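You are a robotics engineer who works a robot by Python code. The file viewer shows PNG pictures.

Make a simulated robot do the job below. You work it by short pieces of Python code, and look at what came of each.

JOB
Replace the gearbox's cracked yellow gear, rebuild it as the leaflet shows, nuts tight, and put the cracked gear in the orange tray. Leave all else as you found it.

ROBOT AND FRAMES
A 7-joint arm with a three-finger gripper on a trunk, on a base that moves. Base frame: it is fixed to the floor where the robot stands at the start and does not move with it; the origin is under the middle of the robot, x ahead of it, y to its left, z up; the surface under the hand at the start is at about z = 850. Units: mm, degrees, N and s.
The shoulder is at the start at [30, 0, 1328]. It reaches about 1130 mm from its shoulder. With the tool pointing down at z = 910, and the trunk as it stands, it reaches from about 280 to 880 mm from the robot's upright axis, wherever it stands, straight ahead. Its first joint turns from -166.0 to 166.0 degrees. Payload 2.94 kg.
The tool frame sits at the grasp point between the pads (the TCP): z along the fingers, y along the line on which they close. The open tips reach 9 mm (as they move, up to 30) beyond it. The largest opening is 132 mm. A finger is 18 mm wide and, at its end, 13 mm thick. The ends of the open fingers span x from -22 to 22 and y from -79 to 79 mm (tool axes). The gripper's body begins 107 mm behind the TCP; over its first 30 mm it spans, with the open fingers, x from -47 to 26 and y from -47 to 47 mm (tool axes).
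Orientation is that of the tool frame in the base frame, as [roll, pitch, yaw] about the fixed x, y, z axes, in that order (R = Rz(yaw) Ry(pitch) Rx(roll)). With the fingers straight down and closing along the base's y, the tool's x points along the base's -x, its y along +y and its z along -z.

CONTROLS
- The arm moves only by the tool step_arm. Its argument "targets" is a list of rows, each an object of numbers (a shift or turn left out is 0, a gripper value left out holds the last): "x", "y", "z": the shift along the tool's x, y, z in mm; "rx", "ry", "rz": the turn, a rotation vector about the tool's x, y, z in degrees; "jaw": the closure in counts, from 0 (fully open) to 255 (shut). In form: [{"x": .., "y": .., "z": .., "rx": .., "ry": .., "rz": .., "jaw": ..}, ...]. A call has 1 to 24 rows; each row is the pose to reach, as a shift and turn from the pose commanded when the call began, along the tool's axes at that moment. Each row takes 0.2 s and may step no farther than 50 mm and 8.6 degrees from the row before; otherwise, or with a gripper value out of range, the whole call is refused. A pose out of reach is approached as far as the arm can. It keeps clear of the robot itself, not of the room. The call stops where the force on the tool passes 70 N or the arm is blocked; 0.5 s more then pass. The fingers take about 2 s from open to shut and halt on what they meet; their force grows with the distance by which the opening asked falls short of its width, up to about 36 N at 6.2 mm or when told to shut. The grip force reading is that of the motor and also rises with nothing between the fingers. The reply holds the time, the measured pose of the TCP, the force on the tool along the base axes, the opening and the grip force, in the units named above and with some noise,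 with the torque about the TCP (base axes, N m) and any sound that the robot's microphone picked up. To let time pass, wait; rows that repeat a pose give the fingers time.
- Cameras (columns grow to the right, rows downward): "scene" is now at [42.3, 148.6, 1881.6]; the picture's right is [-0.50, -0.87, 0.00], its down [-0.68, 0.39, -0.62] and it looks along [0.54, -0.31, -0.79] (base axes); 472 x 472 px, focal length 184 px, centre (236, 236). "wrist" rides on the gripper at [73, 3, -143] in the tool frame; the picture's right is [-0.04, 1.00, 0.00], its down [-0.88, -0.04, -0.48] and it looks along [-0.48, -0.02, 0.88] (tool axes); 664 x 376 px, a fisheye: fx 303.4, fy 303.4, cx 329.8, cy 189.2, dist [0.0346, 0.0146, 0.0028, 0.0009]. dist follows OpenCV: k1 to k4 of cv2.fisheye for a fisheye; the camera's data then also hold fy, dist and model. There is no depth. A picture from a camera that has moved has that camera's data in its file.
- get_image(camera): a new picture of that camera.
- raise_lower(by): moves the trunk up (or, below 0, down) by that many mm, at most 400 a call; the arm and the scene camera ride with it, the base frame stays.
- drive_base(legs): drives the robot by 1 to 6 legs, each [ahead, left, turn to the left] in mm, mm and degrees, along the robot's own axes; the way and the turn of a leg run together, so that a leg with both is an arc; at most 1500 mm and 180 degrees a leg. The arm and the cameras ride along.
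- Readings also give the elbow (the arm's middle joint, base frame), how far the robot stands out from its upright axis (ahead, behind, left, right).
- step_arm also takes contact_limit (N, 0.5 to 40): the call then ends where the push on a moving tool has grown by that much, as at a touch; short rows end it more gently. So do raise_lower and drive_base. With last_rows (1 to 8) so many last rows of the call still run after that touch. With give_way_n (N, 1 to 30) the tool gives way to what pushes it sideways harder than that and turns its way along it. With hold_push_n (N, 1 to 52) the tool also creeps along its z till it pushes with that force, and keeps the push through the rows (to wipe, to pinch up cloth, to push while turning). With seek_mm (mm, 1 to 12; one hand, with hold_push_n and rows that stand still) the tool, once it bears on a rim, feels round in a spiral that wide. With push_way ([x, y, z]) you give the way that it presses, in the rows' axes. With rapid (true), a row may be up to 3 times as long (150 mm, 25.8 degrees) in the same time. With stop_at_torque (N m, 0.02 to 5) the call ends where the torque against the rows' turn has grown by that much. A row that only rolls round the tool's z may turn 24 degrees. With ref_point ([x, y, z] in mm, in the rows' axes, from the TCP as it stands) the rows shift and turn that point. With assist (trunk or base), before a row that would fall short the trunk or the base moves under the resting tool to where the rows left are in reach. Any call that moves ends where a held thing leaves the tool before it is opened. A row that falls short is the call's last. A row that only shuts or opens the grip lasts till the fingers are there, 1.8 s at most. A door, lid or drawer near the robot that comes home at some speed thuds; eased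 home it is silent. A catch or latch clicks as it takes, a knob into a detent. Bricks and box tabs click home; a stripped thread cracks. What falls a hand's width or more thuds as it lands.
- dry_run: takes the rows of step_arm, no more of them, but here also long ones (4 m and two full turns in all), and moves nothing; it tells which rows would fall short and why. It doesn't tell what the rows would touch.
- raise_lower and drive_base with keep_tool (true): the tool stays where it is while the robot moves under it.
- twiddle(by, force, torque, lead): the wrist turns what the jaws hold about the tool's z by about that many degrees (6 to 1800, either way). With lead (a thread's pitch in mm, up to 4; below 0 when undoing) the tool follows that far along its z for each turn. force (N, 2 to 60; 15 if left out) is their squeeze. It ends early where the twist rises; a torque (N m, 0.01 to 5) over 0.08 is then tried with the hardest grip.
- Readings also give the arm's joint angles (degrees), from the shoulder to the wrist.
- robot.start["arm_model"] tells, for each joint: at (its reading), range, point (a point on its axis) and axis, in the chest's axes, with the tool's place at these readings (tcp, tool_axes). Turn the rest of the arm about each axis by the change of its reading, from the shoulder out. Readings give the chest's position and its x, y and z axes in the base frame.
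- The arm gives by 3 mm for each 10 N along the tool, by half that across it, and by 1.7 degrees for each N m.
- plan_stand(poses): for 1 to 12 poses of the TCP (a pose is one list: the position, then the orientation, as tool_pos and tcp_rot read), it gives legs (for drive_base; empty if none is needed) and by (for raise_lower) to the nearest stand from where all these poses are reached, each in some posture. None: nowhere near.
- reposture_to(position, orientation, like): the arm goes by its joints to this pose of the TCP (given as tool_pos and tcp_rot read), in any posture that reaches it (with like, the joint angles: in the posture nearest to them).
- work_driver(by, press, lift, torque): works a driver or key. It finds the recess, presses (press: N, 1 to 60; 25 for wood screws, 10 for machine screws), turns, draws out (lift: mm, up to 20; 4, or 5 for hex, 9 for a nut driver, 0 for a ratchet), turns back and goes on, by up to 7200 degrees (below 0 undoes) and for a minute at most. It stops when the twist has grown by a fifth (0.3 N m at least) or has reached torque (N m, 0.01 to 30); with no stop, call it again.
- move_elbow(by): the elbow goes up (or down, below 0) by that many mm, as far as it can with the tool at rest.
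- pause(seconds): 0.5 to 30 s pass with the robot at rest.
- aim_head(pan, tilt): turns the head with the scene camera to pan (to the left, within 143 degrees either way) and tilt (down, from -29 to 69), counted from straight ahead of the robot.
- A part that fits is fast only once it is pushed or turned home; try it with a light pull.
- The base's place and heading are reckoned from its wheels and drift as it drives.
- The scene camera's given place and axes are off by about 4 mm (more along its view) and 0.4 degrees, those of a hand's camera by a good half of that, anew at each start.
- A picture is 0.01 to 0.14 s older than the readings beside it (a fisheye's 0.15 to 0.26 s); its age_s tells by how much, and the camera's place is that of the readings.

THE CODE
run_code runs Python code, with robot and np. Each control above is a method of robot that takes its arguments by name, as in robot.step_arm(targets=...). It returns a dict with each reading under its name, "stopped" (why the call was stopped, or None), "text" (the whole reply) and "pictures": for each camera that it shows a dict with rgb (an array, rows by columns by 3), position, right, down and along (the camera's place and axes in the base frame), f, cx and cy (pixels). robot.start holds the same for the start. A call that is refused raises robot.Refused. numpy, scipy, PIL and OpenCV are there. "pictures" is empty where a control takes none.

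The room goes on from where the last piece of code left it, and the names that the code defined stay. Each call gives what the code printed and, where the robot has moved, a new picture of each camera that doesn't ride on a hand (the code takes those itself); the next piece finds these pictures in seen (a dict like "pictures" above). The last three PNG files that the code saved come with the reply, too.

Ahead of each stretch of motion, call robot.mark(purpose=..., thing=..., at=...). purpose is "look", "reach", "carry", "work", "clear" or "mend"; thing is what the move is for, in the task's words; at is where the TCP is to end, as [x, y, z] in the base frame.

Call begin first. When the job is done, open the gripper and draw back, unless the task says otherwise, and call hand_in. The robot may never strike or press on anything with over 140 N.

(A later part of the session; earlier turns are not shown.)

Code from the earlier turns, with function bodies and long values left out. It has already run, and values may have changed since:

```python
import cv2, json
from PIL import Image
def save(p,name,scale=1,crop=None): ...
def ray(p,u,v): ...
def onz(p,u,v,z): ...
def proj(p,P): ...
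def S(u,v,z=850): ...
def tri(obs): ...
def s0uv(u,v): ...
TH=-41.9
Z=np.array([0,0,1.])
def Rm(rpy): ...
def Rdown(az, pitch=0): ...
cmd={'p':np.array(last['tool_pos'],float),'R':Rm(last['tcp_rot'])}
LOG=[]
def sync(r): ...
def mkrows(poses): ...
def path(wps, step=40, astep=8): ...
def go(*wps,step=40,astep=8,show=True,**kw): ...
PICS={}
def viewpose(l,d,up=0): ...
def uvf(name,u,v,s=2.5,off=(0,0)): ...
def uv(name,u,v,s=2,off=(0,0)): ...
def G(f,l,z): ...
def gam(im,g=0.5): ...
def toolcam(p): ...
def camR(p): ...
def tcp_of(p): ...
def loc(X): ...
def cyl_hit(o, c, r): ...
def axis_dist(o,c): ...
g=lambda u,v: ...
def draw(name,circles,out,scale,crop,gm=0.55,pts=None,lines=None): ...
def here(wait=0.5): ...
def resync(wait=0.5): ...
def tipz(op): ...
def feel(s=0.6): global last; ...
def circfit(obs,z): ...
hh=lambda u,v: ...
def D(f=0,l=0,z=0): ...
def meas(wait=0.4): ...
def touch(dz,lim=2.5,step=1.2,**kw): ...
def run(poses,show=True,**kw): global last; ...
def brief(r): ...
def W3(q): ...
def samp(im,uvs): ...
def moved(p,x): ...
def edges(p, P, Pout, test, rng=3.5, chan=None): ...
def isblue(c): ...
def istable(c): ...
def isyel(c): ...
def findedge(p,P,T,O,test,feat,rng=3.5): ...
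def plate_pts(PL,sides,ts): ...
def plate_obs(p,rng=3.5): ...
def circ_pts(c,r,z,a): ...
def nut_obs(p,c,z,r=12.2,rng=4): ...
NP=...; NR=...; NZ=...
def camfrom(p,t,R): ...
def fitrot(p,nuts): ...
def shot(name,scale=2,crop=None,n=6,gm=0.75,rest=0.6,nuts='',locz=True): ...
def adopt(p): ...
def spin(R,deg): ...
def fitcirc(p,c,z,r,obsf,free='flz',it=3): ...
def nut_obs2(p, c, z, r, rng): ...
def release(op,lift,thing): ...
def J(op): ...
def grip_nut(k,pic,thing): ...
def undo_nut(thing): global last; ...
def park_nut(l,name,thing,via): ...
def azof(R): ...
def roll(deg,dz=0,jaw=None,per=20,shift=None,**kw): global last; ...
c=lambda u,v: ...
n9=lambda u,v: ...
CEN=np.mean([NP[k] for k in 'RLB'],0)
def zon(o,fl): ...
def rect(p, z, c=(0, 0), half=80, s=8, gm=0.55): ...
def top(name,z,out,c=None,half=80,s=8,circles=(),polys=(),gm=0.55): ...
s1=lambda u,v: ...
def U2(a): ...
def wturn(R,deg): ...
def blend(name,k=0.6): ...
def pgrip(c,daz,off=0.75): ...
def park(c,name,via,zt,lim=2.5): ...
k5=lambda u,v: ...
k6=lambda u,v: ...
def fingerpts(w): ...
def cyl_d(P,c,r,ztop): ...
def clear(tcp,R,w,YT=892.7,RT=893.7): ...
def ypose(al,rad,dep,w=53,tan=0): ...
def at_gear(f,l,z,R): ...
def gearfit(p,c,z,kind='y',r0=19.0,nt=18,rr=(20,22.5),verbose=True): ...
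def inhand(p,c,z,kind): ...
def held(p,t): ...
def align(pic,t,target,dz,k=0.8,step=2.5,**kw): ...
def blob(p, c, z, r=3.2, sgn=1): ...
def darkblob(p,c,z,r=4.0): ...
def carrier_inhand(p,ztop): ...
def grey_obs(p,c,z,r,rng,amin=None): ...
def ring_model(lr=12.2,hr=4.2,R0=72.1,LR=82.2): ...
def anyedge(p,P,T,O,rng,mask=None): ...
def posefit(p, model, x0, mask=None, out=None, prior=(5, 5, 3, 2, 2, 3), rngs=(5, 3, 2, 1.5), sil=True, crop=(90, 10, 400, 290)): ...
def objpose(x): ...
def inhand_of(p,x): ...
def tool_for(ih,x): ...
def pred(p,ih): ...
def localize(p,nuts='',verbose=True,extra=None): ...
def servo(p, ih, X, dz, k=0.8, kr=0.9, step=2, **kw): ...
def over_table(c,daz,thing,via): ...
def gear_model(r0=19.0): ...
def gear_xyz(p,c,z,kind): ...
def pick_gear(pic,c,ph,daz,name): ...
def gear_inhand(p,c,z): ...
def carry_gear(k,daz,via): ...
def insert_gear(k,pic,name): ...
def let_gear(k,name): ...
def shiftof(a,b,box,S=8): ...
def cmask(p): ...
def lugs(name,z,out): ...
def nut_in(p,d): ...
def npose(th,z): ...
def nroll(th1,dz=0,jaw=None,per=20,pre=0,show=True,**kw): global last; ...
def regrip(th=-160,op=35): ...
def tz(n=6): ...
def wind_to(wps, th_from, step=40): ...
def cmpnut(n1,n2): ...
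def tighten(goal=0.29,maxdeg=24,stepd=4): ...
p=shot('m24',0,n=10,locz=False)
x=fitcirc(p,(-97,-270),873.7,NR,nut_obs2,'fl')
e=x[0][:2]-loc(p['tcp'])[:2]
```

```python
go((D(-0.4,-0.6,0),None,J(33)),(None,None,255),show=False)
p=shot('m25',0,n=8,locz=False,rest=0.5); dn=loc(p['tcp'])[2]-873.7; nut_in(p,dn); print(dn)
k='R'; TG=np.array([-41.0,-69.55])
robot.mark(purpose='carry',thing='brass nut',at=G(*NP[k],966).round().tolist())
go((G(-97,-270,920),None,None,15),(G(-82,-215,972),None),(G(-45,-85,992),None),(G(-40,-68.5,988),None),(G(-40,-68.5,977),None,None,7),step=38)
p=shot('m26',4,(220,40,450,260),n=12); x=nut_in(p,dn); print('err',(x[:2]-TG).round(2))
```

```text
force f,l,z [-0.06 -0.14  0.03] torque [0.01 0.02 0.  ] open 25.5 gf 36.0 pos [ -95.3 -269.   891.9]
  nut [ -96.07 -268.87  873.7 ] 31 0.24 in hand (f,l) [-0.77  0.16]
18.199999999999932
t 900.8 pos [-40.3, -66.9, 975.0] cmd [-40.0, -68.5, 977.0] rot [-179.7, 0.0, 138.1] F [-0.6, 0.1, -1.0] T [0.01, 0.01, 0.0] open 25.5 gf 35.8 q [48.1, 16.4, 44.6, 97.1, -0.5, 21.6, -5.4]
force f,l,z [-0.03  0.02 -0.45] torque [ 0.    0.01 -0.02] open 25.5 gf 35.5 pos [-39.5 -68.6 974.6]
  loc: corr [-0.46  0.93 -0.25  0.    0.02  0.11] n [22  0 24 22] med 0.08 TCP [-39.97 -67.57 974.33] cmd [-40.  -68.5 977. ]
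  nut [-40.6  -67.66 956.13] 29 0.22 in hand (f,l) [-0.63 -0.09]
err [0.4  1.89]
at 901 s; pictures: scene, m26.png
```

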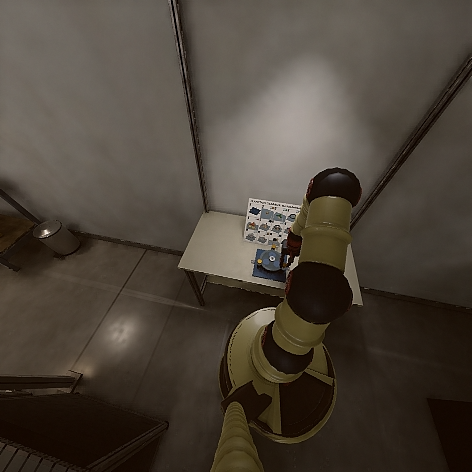

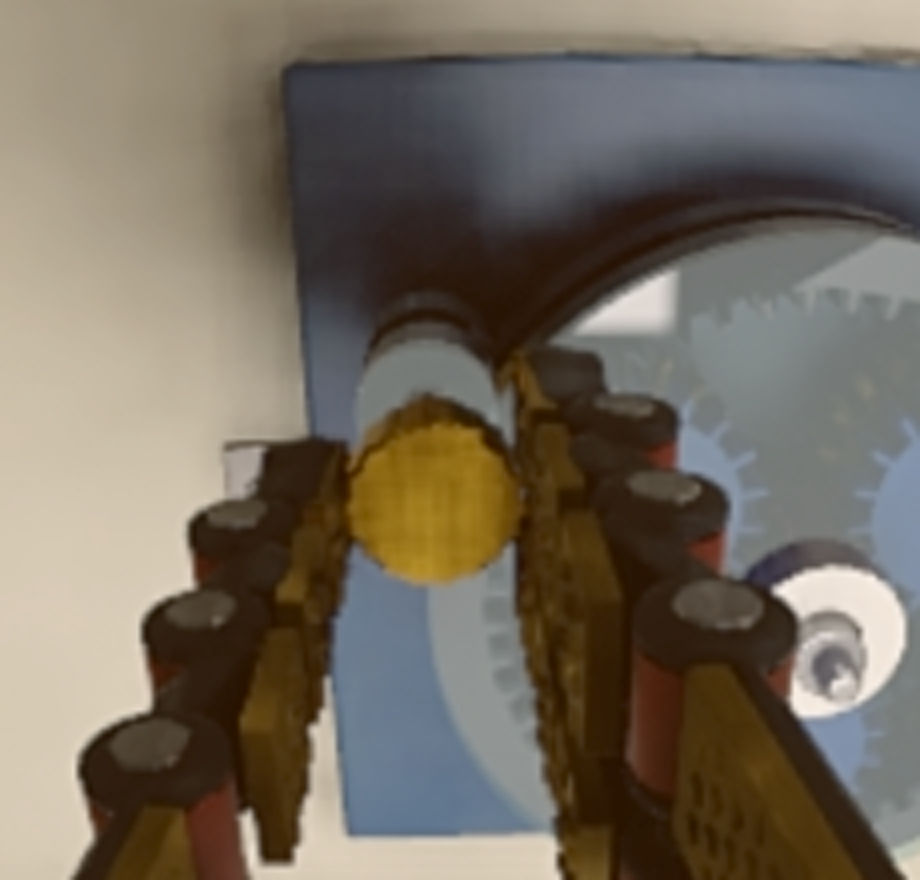

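```python
go((D(-0.5,-1.7,-1.0),None),step=2.5)
p=shot('m27',0,n=12); x=nut_in(p,dn); print('err',(x[:2]-TG).round(2))
```

```text
t 901.9 pos [-39.0, -69.7, 973.5] cmd [-40.5, -70.2, 976.0] rot [-179.8, 0.0, 138.1] F [-0.4, -0.3, -0.9] T [-0.0, -0.03, 0.0] open 25.5 gf 36.2 q [48.5, 16.6, 44.6, 97.0, -0.5, 21.5, -5.8]
force f,l,z [ 0.32 -0.12 -1.3 ] torque [ 0.03 -0.    0.04] open 25.5 gf 36.4 pos [-39.1 -69.5 973.5]
  loc: corr [-1.33 -0.14 -0.33 -0.01  0.04  0.13] n [21  0 23 25] med 0.13 TCP [-40.48 -69.55 973.14] cmd [-40.5 -70.2 976. ]
  nut [-41.13 -69.67 954.94] 29 0.24 in hand (f,l) [-0.65 -0.12]
err [-0.13 -0.12]
at 903 s; pictures: scene
```

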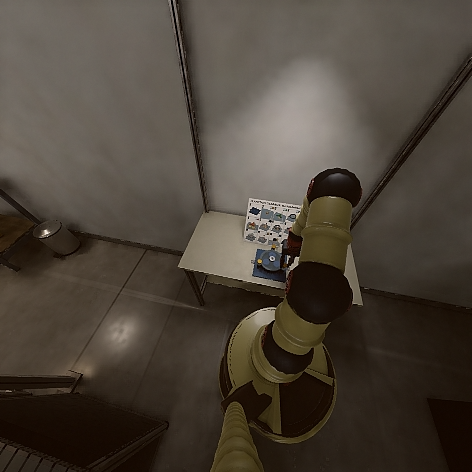

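```python
go((D(0,0,-11),None),step=1.1,contact_limit=3.5)
p=shot('m28',0,n=12); x=nut_in(p,dn); print('err',(x[:2]-TG).round(2))
```

```text
t 904.3 pos [-40.1, -68.8, 969.8] cmd [-40.5, -70.2, 969.8] rot [-179.7, 0.0, 138.1] F [-1.2, -1.1, -0.9] T [-0.05, 0.02, 0.0] open 25.5 gf 35.3 q [48.3, 17.0, 44.7, 96.7, -0.6, 21.4, -5.6]
  >> stopped in row 7: the force on the tool changed by as much as was asked; the commanded pose now lies on the row's line, as far along as the tool got
force f,l,z [-1.07 -0.37 -0.64] torque [-0.    0.06  0.02] open 25.5 gf 35.8 pos [-40.1 -68.8 969.8]
  loc: corr [ 0.12 -0.07  0.69 -0.04  0.03  0.1 ] n [21  0 23 24] med 0.1 TCP [-39.99 -68.87 970.5 ] cmd [-40.5 -70.2 969.8]
  nut [-40.64 -68.94 952.3 ] 29 0.27 in hand (f,l) [-0.65 -0.07]
err [0.36 0.61]
at 905 s; pictures: scene
```

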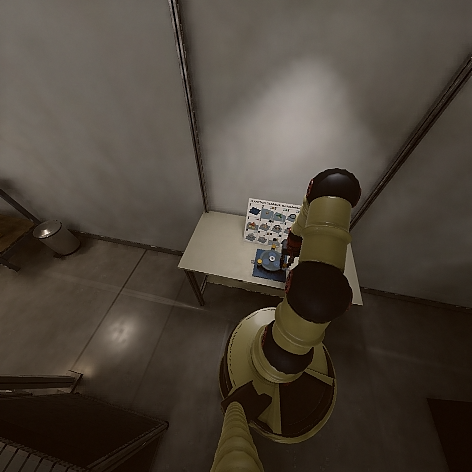

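```python
go((D(-0.65,-0.5,-0.2),None),(D(-0.65,-0.5,-8),None),step=1.1,contact_limit=4)
p=shot('m29',0,n=12); x=nut_in(p,dn); print('err',(x[:2]-TG).round(2))
```

```text
t 907.0 pos [-39.1, -70.5, 965.8] cmd [-41.1, -70.7, 965.8] rot [-179.8, -0.1, 138.1] F [-1.0, -1.1, -2.1] T [0.03, 0.04, -0.01] open 25.5 gf 35.7 q [48.4, 17.4, 45.0, 96.5, -0.4, 20.9, -5.9]
  >> stopped in row 8: the force on the tool changed by as much as was asked; the commanded pose now lies on the row's line, as far along as the tool got
force f,l,z [-1.12  0.38 -2.03] torque [ 0.06  0.07 -0.02] open 25.5 gf 35.9 pos [-39.1 -70.5 965.8]
  loc: corr [-1.08  0.93 -0.2   0.02  0.02  0.12] n [20  0 22 24] med 0.11 TCP [-40.23 -69.45 965.57] cmd [-41.15 -70.7  965.8 ]
  nut [-41.04 -69.44 947.37] 29 0.26 in hand (f,l) [-0.81  0.01]
err [-0.04  0.11]
at 908 s; pictures: scene
```

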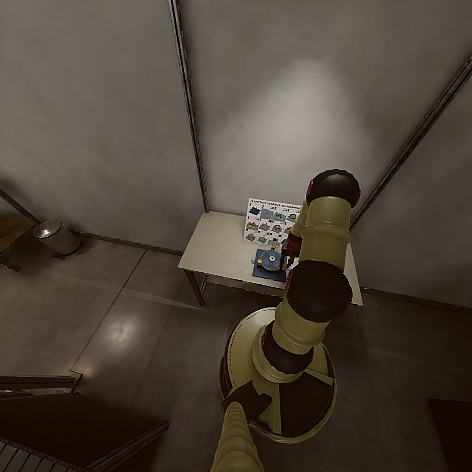

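```python
robot.mark(purpose='work',thing='brass nut',at=G(*NP['R'],961).round().tolist())
NUT=dict(C=np.array([-42.8,-70.2]),d=np.array([1.45,-0.45]),th=0.,z=964.9,tot=0.)
go((npose(0,964.9),None),show=False)
r,a=nroll(165,dz=-0.6,per=16,stop_at_torque=0.12); NUT['tot']+=a
if not r['stopped']:
    regrip(-160)
    r,a=nroll(165,dz=-1.15,per=18,stop_at_torque=0.12); NUT['tot']+=a
feel(0.5); print(NUT)
p=shot('m30',0,n=10,rest=0,locz=True)
top('m30',946,'top.png',c=np.array(NP['R']),half=22,s=11,circles=[(NP['R'],NR)],gm=0.8)
```

```text
t 910.4 pos [-42.4, -70.1, 965.6] cmd [-44.3, -70.1, 964.3] rot [-180.0, 0.0, -27.1] F [-0.4, -4.4, 5.3] T [-0.03, 0.09, 0.04] open 25.5 gf 36.2 q [48.4, 17.0, 45.5, 96.6, 0.0, 20.6, 159.0]
t 920.6 pos [-43.6, -69.6, 962.9] cmd [-44.3, -70.1, 963.2] rot [179.9, 0.2, -27.0] F [-0.8, -2.7, -0.4] T [-0.01, 0.16, 0.0] open 25.9 gf 35.4 q [48.5, 17.5, 45.2, 96.8, -0.3, 20.3, 159.1]
force f,l,z [-1.03 -1.28 -0.19] torque [ 0.05  0.15 -0.03] open 25.9 gf 35.4 pos [-43.6 -69.6 962.9]
{'C': array([-42.8, -70.2]), 'd': array([ 1.45, -0.45]), 'th': 165.0, 'z': 963.15, 'tot': 490.0}
  loc: corr [ 0.75 -0.52  0.12 -0.01 -0.01 -0.  ] n [ 0 23  7 21] med 0.05 TCP [-42.79 -70.11 963.01] cmd [-44.32 -70.14 963.15]
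at 921 s; pictures: scene, top.png
```

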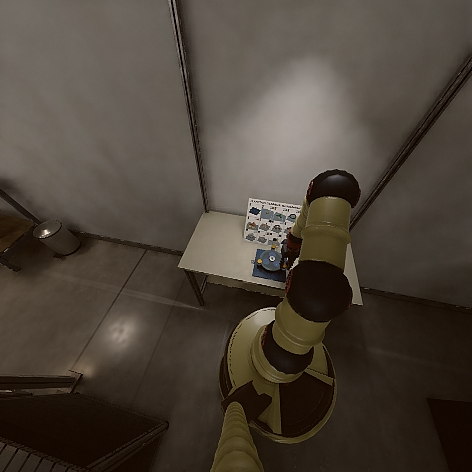

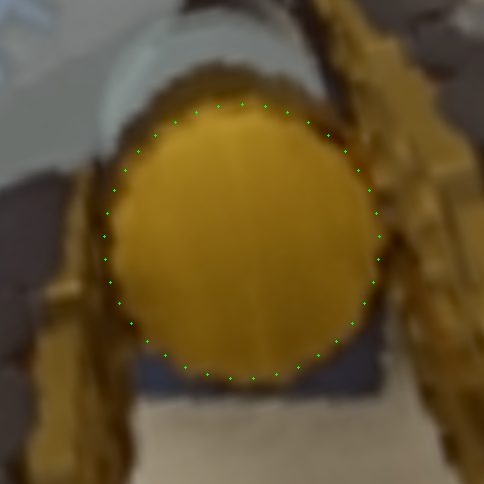

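```python
NUT['C']=NUT['C']+[0.3,-0.2]
regrip(-160)
r,a=nroll(165,dz=-1.15,per=18,stop_at_torque=0.12); NUT['tot']+=a
if not r['stopped']:
    regrip(-160)
    r,a=nroll(165,dz=-1.15,per=15,stop_at_torque=0.12); NUT['tot']+=a
feel(0.5); print(NUT)
```

```text
t 930.9 pos [-43.7, -69.4, 963.1] cmd [-44.0, -70.3, 962.0] rot [179.9, -0.1, -26.9] F [-0.7, 1.2, 0.2] T [0.03, -0.07, 0.03] open 25.8 gf 35.9 q [48.5, 18.1, 44.3, 97.5, -0.1, 19.9, 158.9]
turned 268.8
t 940.4 pos [-42.3, -71.3, 961.3] cmd [-42.3, -71.3, 961.3] rot [179.9, -0.2, 29.3] F [-0.9, 3.0, 0.7] T [-0.01, -0.01, -0.1] open 25.8 gf 35.9 q [48.8, 18.5, 44.0, 97.4, 0.8, 19.8, 101.5]
  >> stopped in row 20: the torque grew by the amount asked; the commanded pose is now the measured one
force f,l,z [-0.94  2.37  0.08] torque [ 0.03 -0.04 -0.09] open 25.8 gf 36.0 pos [-42.3 -71.3 961.3]
{'C': array([-42.5, -70.4]), 'd': array([ 1.45, -0.45]), 'th': np.float64(108.79999999999995), 'z': np.float64(961.0488615384616), 'tot': np.float64(1083.8)}
at 941 s; pictures: scene
```

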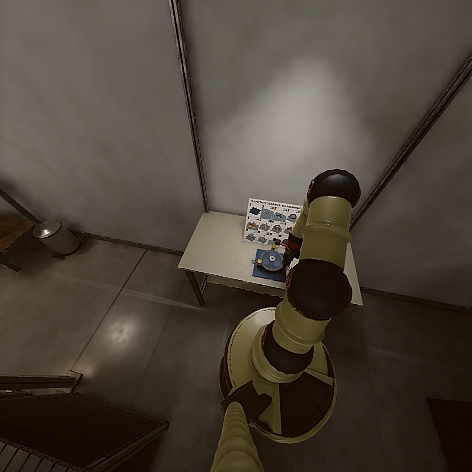

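```python
r=roll(16,per=1.3,stop_at_torque=0.42)
if not r['stopped'] and r['ft_torque'][2]<0.27: r=tighten(0.28,8,4)
```

```text
t 945.1 pos [-42.4, -71.1, 961.3] cmd [-42.3, -71.3, 961.3] rot [-179.9, -0.3, 14.3] F [1.4, 3.0, -0.2] T [0.05, -0.02, 0.29] open 25.8 gf 35.6 q [48.9, 18.5, 44.0, 97.5, 1.2, 19.8, 116.0]
at 945 s; pictures: scene
```

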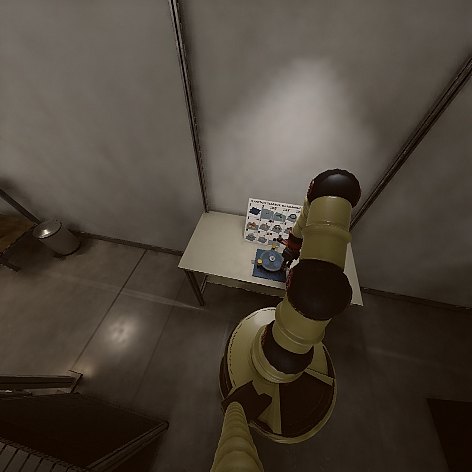

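```python
robot.mark(purpose='clear',thing='brass nut',at=D(z=26).round().tolist())
go((None,None,J(42)),show=False)
go((D(z=26),spin(cmd['R'],-16.5)),astep=8.4,show=False)
robot.mark(purpose='reach',thing='handwheel',at=G(-90.5,-339.5,885).round().tolist())
w=wind_to([G(-50,-110,992),G(-85,-300,965),G(-91,-339.5,945),G(-91,-339.5,930)],0)
run([(a,b,135) for a,b,c in w]+[(G(-91,-339.5,918),Rdown(TH),None),(G(-91,-339.5,908),Rdown(TH),None)])
p=shot('h6',2,None,n=12,locz=False)
Image.fromarray(np.hstack([top('h6',869.2,None,c=np.array([-90.5,-339.5]),half=40,s=10,circles=[((-90.5,-339.5),22.5)],gm=0.6),top('h5',869.2,None,c=np.array([-90.5,-339.5]),half=40,s=10,circles=[((-90.5,-339.5),22.5)],gm=0.6)])).save('top.png')
print([(n,loc(PICS[n]['tcp']).round(1)) for n in ('h1','h2','h3','h4','h5')])
```

```text
t 950.4 pos [-90.9, -338.0, 908.0] cmd [-91.0, -339.5, 908.0] rot [180.0, -0.2, 138.2] F [-1.2, -0.0, 0.6] T [0.0, 0.01, 0.0] open 62.3 gf 0.0 q [79.3, 29.7, 42.7, 86.4, -0.2, 21.1, -37.1]
force f,l,z [0.28 0.01 0.06] torque [-0.   -0.03 -0.02] open 62.3 gf 0.1 pos [ -91.  -337.8  908.4]
[('h1', array([  0.4,  -0.7, 975.3])), ('h2', array([  1.1,   1.4, 973.8])), ('h3', array([ -0. ,   1.9, 985.1])), ('h4', array([ -90. , -340.5,  898.1])), ('h5', array([ -90.9, -340.2,  885.1]))]
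at 951 s; pictures: scene, h6.png, top.png
```

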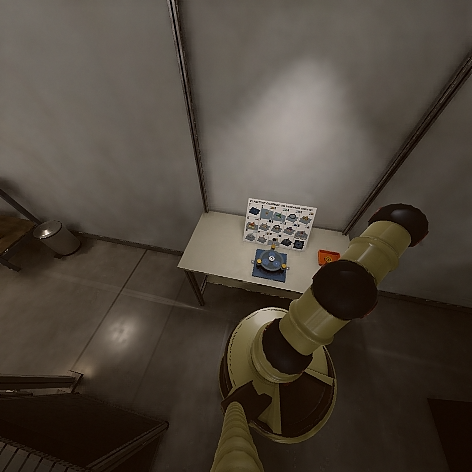

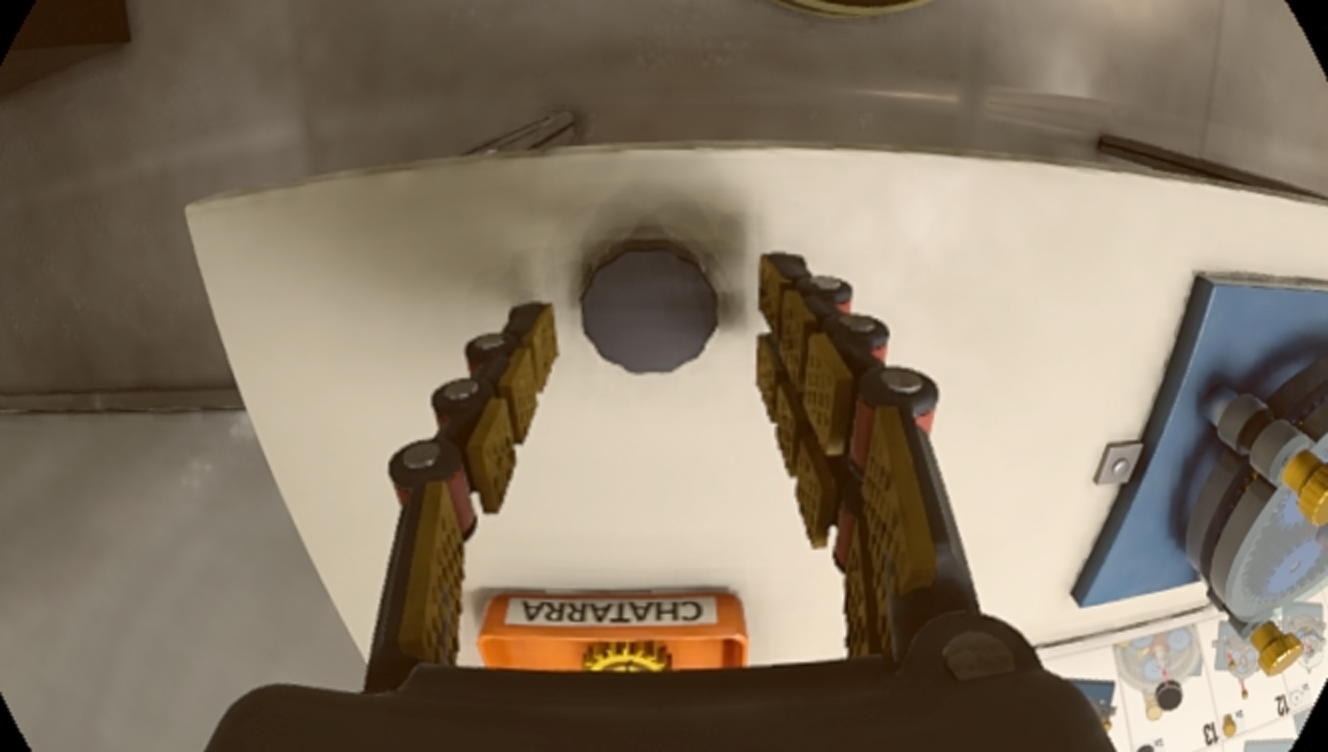

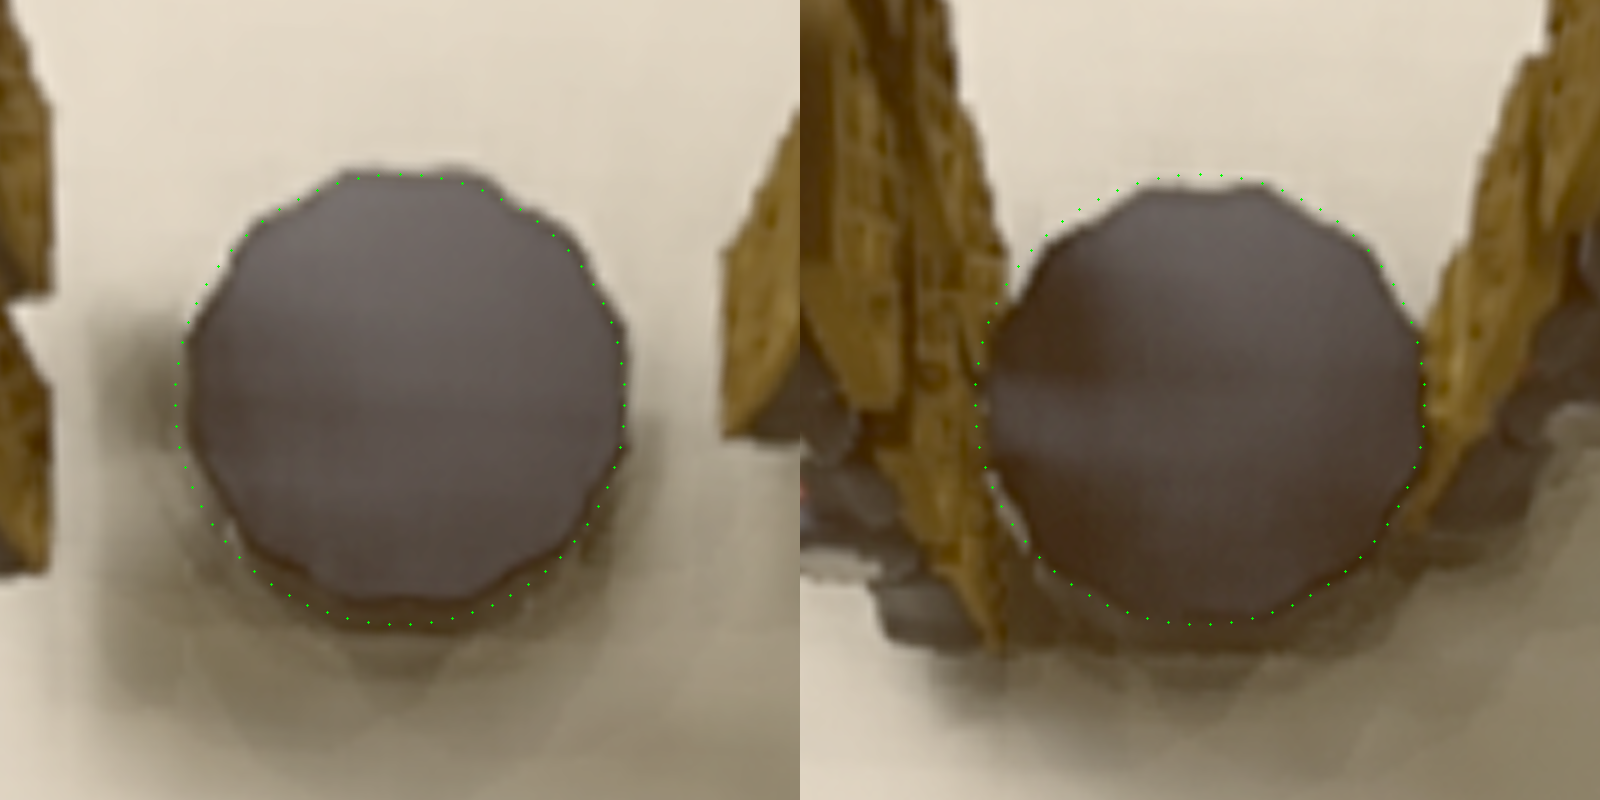

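```python
go((G(-89.4,-341,897),None,J(57)),(G(-89.4,-341,885.6),None,J(54)),step=12)
go((None,None,255))
p=shot('h7',0,n=12,locz=False)
for nm,box in dict(far=(305,184,352,204),left=(292,150,304,180),thumb=(270,146,290,162)).items(): print(nm,shiftof(PICS['h5']['rgb'],p['rgb'],box),shiftof(PICS['h2']['rgb'],p['rgb'],box))
Image.fromarray(np.hstack([cv2.resize(gam(PICS[x]['rgb'],.6)[100:220,270:390],None,fx=5,fy=5,interpolation=cv2.INTER_CUBIC) for x in ('h2','h5','h7')])).save('cmp.png')
```

```text
t 952.0 pos [-89.1, -340.6, 886.9] cmd [-89.4, -341.0, 885.6] rot [180.0, -0.2, 138.1] F [0.3, -0.6, 0.2] T [-0.01, 0.02, -0.03] open 54.0 gf 0.1 q [79.3, 32.6, 43.0, 84.3, -0.3, 20.1, -36.9]
t 953.5 pos [-88.4, -339.2, 886.3] cmd [-89.4, -341.0, 885.6] rot [180.0, 0.1, 138.2] F [0.2, -0.4, 1.2] T [-0.05, 0.02, -0.03] open 44.4 gf 34.1 q [79.3, 32.5, 43.0, 84.3, 0.1, 19.9, -37.2]
  >> mean force: [-0.3, 0.14, 1.04]
force f,l,z [-0.16 -0.8   1.9 ] torque [-0.09 -0.04 -0.01] open 44.4 gf 34.3 pos [ -88.4 -339.2  886.3]
far (array([-0.5, -3.5]), 0.99) (array([-0.625, -3.375]), 0.94)
left (array([-0.125, -3.   ]), 0.93) (array([ 0.   , -2.375]), 0.58)
thumb (array([-0.5  , -0.125]), 0.94) (array([-0.25, -0.25]), 0.73)
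at 954 s; pictures: scene, cmp.png
```

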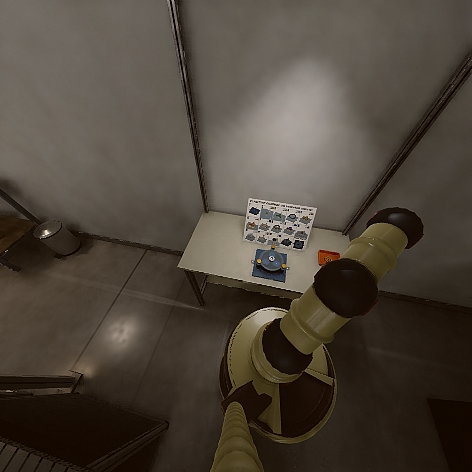

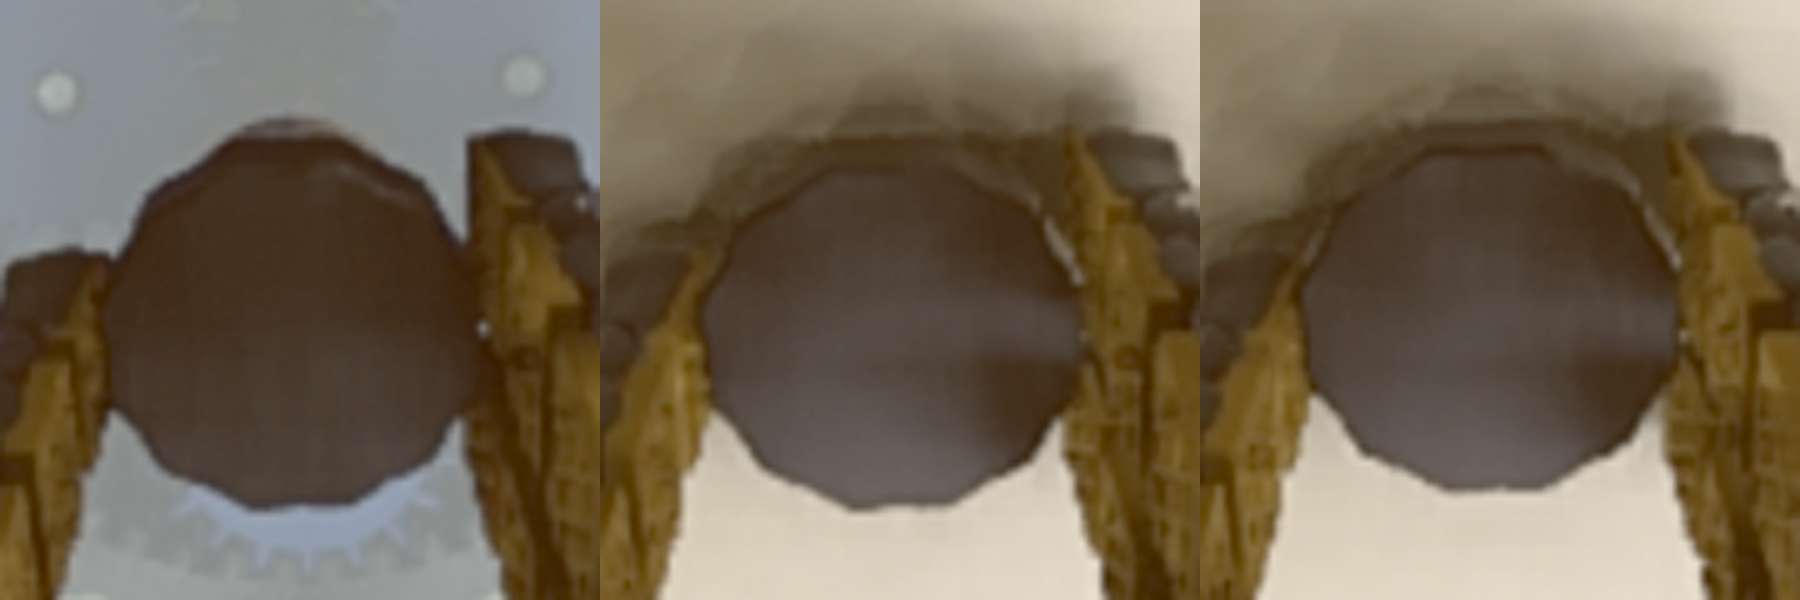

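```python
robot.mark(purpose='carry',thing='handwheel',at=G(2.9,1.5,975).round().tolist())
go((G(-89,-340,915),None,None,15),(G(-70,-270,980),None),(G(-25,-100,1008),None),(G(3,-3,1006),None),(G(3.6,2,1000),None),(G(3.6,2,991),None,None,9),step=40)
p=shot('h8',4,(220,40,450,260),n=12)
for nm,box in dict(far=(305,184,352,204),left=(292,150,304,180)).items(): print(nm,shiftof(PICS['h3']['rgb'],p['rgb'],box))
for k in 'RLB': print(k,fitcirc(p,NP[k],NZ,NR,nut_obs2,'z'),fitcirc(PICS['h3'],NP[k],NZ,NR,nut_obs2,'z'))
```

```text
t 957.6 pos [2.5, 2.0, 991.7] cmd [3.6, 2.0, 991.0] rot [179.9, 0.1, 138.2] F [0.6, -0.0, -0.3] T [0.03, 0.01, 0.01] open 44.4 gf 34.8 q [40.1, 19.6, 40.7, 93.1, 0.3, 26.4, 1.9]
force f,l,z [ 0.07  0.04 -0.15] torque [0.04 0.01 0.03] open 44.4 gf 34.3 pos [  2.4   1.9 992. ]
  loc: corr [-0.26 -0.25 -1.23 -0.    0.02  0.02] n [ 1 17 35 37] med 0.09 TCP [  2.15   1.66 990.76] cmd [  3.6   2.  991. ]
far (array([-0.375, -3.25 ]), 0.99)
left (array([-1.   , -0.875]), 0.89)
R (array([-41.09, -69.27, 943.42,  12.48]), 35, np.float64(0.26)) (array([-41.09, -69.27, 943.38,  12.48]), 35, np.float64(0.22))
L (array([-40.08,  73.03, 942.64,  12.48]), 35, np.float64(0.18)) (array([-40.08,  73.03, 942.92,  12.48]), 36, np.float64(0.05))
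B (array([ 82.45,   0.85, 943.36,  12.48]), 33, np.float64(0.27)) (array([ 82.45,   0.85, 943.3 ,  12.48]), 32, np.float64(0.07))
at 958 s; pictures: scene, h8.png
```

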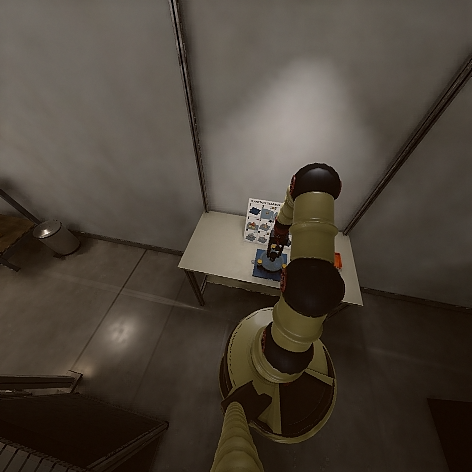

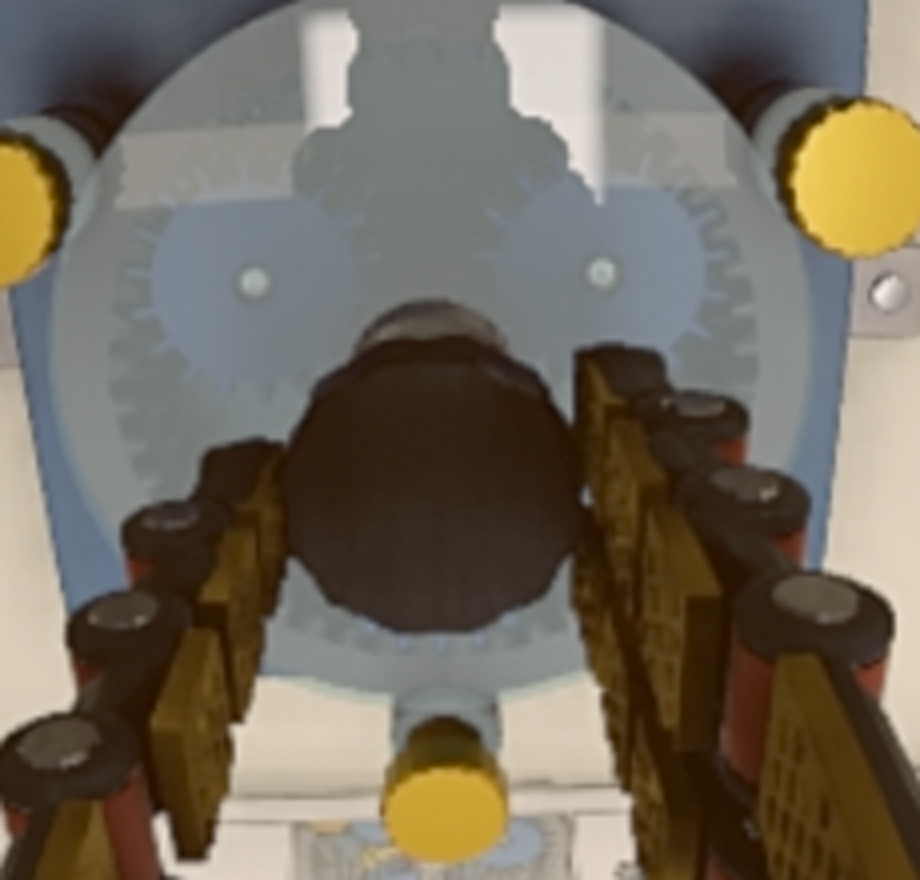

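```python
go((D(0.5,-0.1,-2),None),(D(0.5,-0.1,-5),None),step=2.5,contact_limit=3)
p=shot('h9',0,n=12)
```

```text
t 959.1 pos [4.4, 0.9, 986.9] cmd [4.1, 1.9, 986.0] rot [179.9, 0.1, 138.2] F [0.2, -1.3, -0.5] T [0.02, 0.03, -0.02] open 44.4 gf 34.0 q [40.2, 20.1, 40.8, 92.8, 0.3, 26.1, 1.8]
force f,l,z [-0.19 -0.3  -0.12] torque [-0.02 -0.01  0.02] open 44.4 gf 34.4 pos [  4.4   0.9 987. ]
  loc: corr [-1.92 -0.15 -0.73  0.03  0.04  0.01] n [ 2 14 34 36] med 0.09 TCP [  2.4    0.74 986.21] cmd [  4.1   1.9 986. ]
at 960 s; pictures: scene
```

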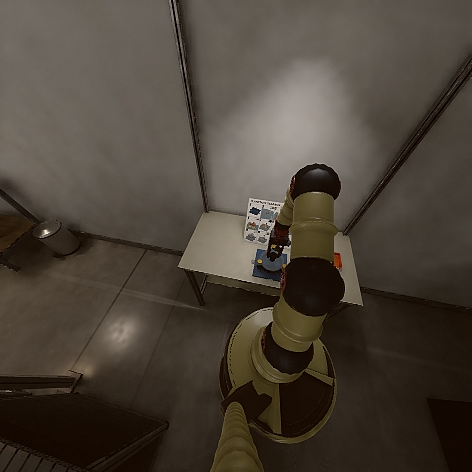

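```python
go((D(0.2,0.65,-1),None),(D(0.2,0.65,-13),None),step=1.2,contact_limit=4)
p=shot('h10',4,(220,40,450,260),n=12)
```

```text
t 961.6 pos [4.0, 3.2, 983.1] cmd [4.3, 2.5, 983.1] rot [179.9, 0.0, 138.2] F [-1.6, -0.1, -0.2] T [0.03, 0.07, 0.02] open 44.4 gf 34.6 q [40.1, 20.6, 40.9, 92.4, 0.3, 25.9, 1.8]
  >> stopped in row 7: the force on the tool changed by as much as was asked; the commanded pose now lies on the row's line, as far along as the tool got
force f,l,z [-1.23 -0.85 -0.42] torque [-0.05  0.06  0.03] open 44.4 gf 34.0 pos [  4.    3.6 983.2]
  loc: corr [-0.67 -1.5  -0.7   0.    0.04  0.03] n [ 1 16 34 36] med 0.11 TCP [  3.27   2.09 982.46] cmd [  4.3    2.55 983.1 ]
at 962 s; pictures: scene, h10.png
```

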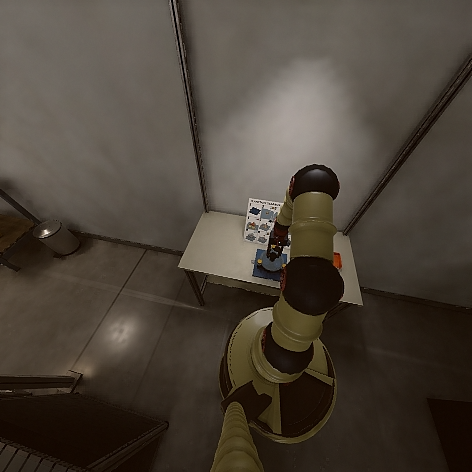

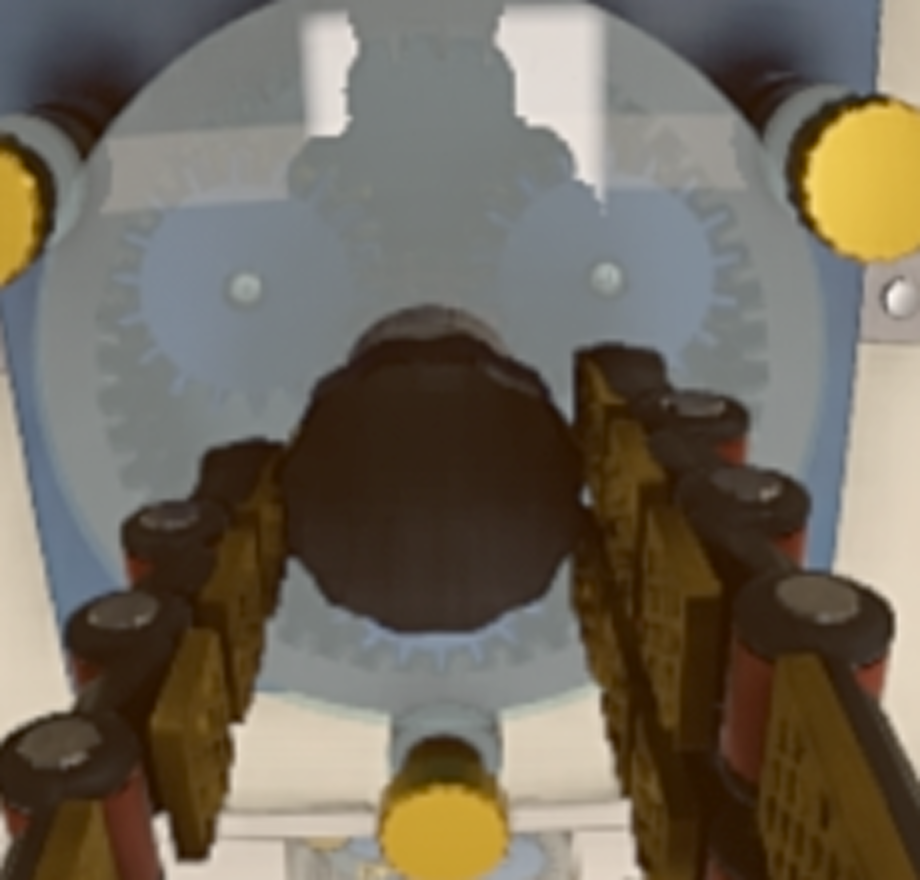

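```python
go((D(-0.8,-0.65,0),None),(D(-0.8,-0.65,-10),None),step=1.1,contact_limit=5)
p=shot('h11',0,n=12)
```

```text
t 964.9 pos [3.5, 3.0, 974.6] cmd [3.5, 1.9, 974.6] rot [-179.9, 0.2, 138.2] F [0.1, -0.4, 0.1] T [-0.06, -0.07, -0.01] open 44.4 gf 34.9 q [40.0, 21.0, 41.3, 92.4, 0.0, 24.9, 2.3]
  >> heard: snap
  >> stopped in row 11: the force on the tool changed by as much as was asked; the commanded pose now lies on the row's line, as far along as the tool got
force f,l,z [ 0.97 -1.33 -0.44] torque [-0.05 -0.1   0.01] open 44.4 gf 34.5 pos [  3.4   3.1 974.6]
  loc: corr [-1.23 -1.23  0.96  0.01  0.05  0.04] n [ 0 16 33 43] med 0.07 TCP [  2.09   1.83 975.5 ] cmd [  3.5   1.9 974.6]
at 966 s; pictures: scene
```

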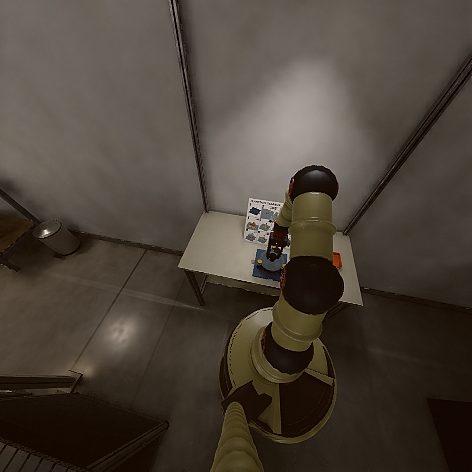

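```python
for t in LOG[:8]: print([l for l in t.split('\n') if l.startswith(('t:','tool_pos','ft_force','heard','stopped'))])
robot.mark(purpose='work',thing='handwheel',at=D(z=-1).round().tolist())
z0=cmd['p'].copy()
go((D(z=-3),None),step=1.0); feel(0.5)
p=shot('h12',0,n=8,rest=0)
go((z0+1.0*Z,None),step=1.4); feel(0.5)
p=shot('h13',0,n=8,rest=0)
```

```text
['t: 5.9', 'tool_pos: [735.4, -204.5, 1022.5]', 'ft_force: [0.3, 0.5, -0.3]']
['t: 7.5', 'tool_pos: [851.1, -71.5, 1020.5]', 'ft_force: [-0.4, -0.2, -0.3]']
['t: 10.1', 'tool_pos: [647.1, -3.2, 998.0]', 'ft_force: [0.6, -0.2, -0.6]']
['t: 15.3', 'tool_pos: [687.3, -40.7, 995.5]', 'ft_force: [0.9, 0.0, 0.9]']
['t: 19.2', 'tool_pos: [688.7, -39.7, 974.5]', 'ft_force: [-0.1, 1.2, 0.0]']
['t: 20.7', 'tool_pos: [691.2, -38.1, 973.6]', 'ft_force: [0.3, 0.2, -0.4]']
['t: 22.9', 'tool_pos: [690.8, -37.6, 986.5]', 'ft_force: [0.6, 0.5, -0.3]', 'heard: pop']
['t: 26.7', 'tool_pos: [395.4, -231.6, 899.5]', 'ft_force: [0.4, -0.1, 0.1]']
t 966.2 pos [3.3, 2.9, 974.5] cmd [3.5, 1.9, 971.6] rot [180.0, 0.2, 138.2] F [1.2, -1.6, 7.3] T [-0.06, 0.01, -0.03] open 44.4 gf 34.2 q [40.0, 21.1, 41.3, 92.3, 0.0, 24.9, 2.2]
force f,l,z [ 0.51 -1.65  6.22] torque [-0.05 -0.    0.02] open 44.4 gf 34.3 pos [  3.3   3.  974.5]
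  loc: corr [-1.16 -1.12  0.88 -0.02  0.01  0.02] n [ 0 16 33 43] med 0.09 TCP [  2.21   1.85 975.39] cmd [  3.5   1.9 971.6]
t 967.6 pos [1.8, 2.7, 975.9] cmd [3.5, 1.9, 975.6] rot [-179.9, 0.3, 138.1] F [2.6, -2.4, -0.6] T [-0.11, -0.13, 0.0] open 44.4 gf 34.2 q [39.9, 20.8, 41.4, 92.6, -0.3, 24.8, 2.6]
force f,l,z [ 2.02 -2.21 -1.14] torque [-0.14 -0.11  0.02] open 44.4 gf 33.7 pos [  1.8   2.7 975.9]
  loc: corr [ 0.05 -1.12  0.33 -0.01  0.02  0.15] n [ 0 15 33 40] med 0.08 TCP [  1.81   1.68 976.22] cmd [  3.5   1.9 975.6]
at 968 s; pictures: scene
```

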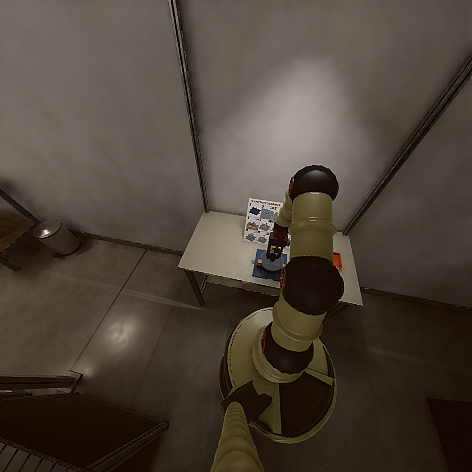

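```python
go((D(0.2,-0.2,2.4),None),step=0.6,contact_limit=2.2); feel(0.5)
p=shot('h14',0,n=8,rest=0)
```

```text
t 969.2 pos [1.8, 2.9, 975.9] cmd [3.5, 1.9, 975.7] rot [-179.6, 0.2, 138.2] F [1.0, -3.2, -0.6] T [-0.16, -0.08, -0.02] open 44.4 gf 35.0 q [39.7, 20.8, 41.4, 92.5, -0.9, 24.8, 3.2]
  >> stopped in row 3: the force on the tool changed by as much as was asked; the commanded pose now lies on the row's line, as far along as the tool got
force f,l,z [ 0.36 -1.99 -0.76] torque [-0.09  0.04 -0.01] open 44.4 gf 34.2 pos [  2.2   2.5 975.9]
  loc: corr [-0.2  -1.52  0.09 -0.1  -0.04  0.04] n [ 0 15 33 39] med 0.1 TCP [  2.24   0.92 976.11] cmd [  3.51   1.89 975.67]
at 970 s; pictures: scene
```

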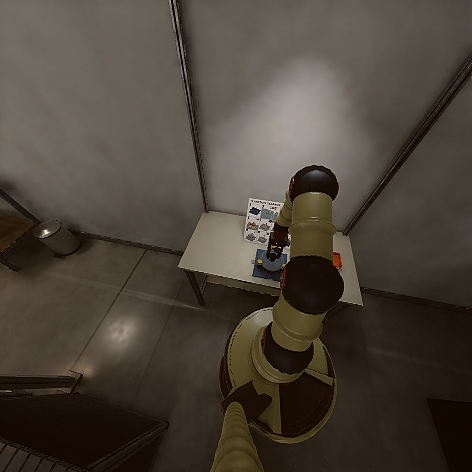

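```python
robot.mark(purpose='clear',thing='handwheel',at=G(-10,0,1060).round().tolist())
go((D(z=-1.0),None),(None,None,J(66)),show=False)
go((D(z=20),None,J(80)),(G(0,1.5,1020),None,J(100)),step=22)
p=shot('e1',2,None,n=14)
for n in ('g1','g2','h1','w1'): print(n,loc(PICS[n]['tcp']).round(1))
Image.fromarray(np.hstack([top(n,957.5,None,half=40,s=10,circles=[(CEN,22.5)],gm=0.6) for n in ('g2','e1')])).save('cmp.png')
for k in 'RLB': print(k,fitcirc(p,NP[k],NZ,NR,nut_obs2,'z'),fitcirc(PICS['g2'],NP[k],NZ,NR,nut_obs2,'z'))
```

```text
t 971.9 pos [-3.1, 1.8, 1021.4] cmd [-0.0, 1.5, 1020.0] rot [179.8, -0.3, 138.2] F [0.2, -0.4, -0.2] T [0.05, 0.0, 0.0] open 99.9 gf 0.1 q [40.1, 16.3, 39.6, 95.1, 0.1, 29.0, 2.0]
force f,l,z [-0.04 -0.28 -0.24] torque [ 0.01 -0.    0.  ] open 99.9 gf 0.0 pos [  -2.8    1.6 1021.4]
  loc: corr [ 0.37 -0.59 -1.12 -0.16  0.01  0.02] n [36 49 17 30] med 0.08 TCP [  -2.2     0.75 1020.41] cmd [  -0.     1.5 1020. ]
g1 [-55.8  -1.9 997.3]
g2 [ -0.1  -3.3 994.7]
h1 [  0.4  -0.7 975.3]
w1 [  -5.   -51.6 1115.2]
R (array([-41.09, -69.27, 943.71,  12.48]), 35, np.float64(0.19)) (array([-41.09, -69.27, 945.18,  12.48]), 35, np.float64(0.71))
L (array([-40.08,  73.03, 942.48,  12.48]), 36, np.float64(0.22)) (array([-40.08,  73.03, 941.49,  12.48]), 33, np.float64(1.44))
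B (array([ 82.45,   0.85, 943.38,  12.48]), 33, np.float64(0.28)) (array([ 82.45,   0.85, 943.54,  12.48]), 33, np.float64(0.55))
at 972 s; pictures: scene, e1.png, cmp.png
```

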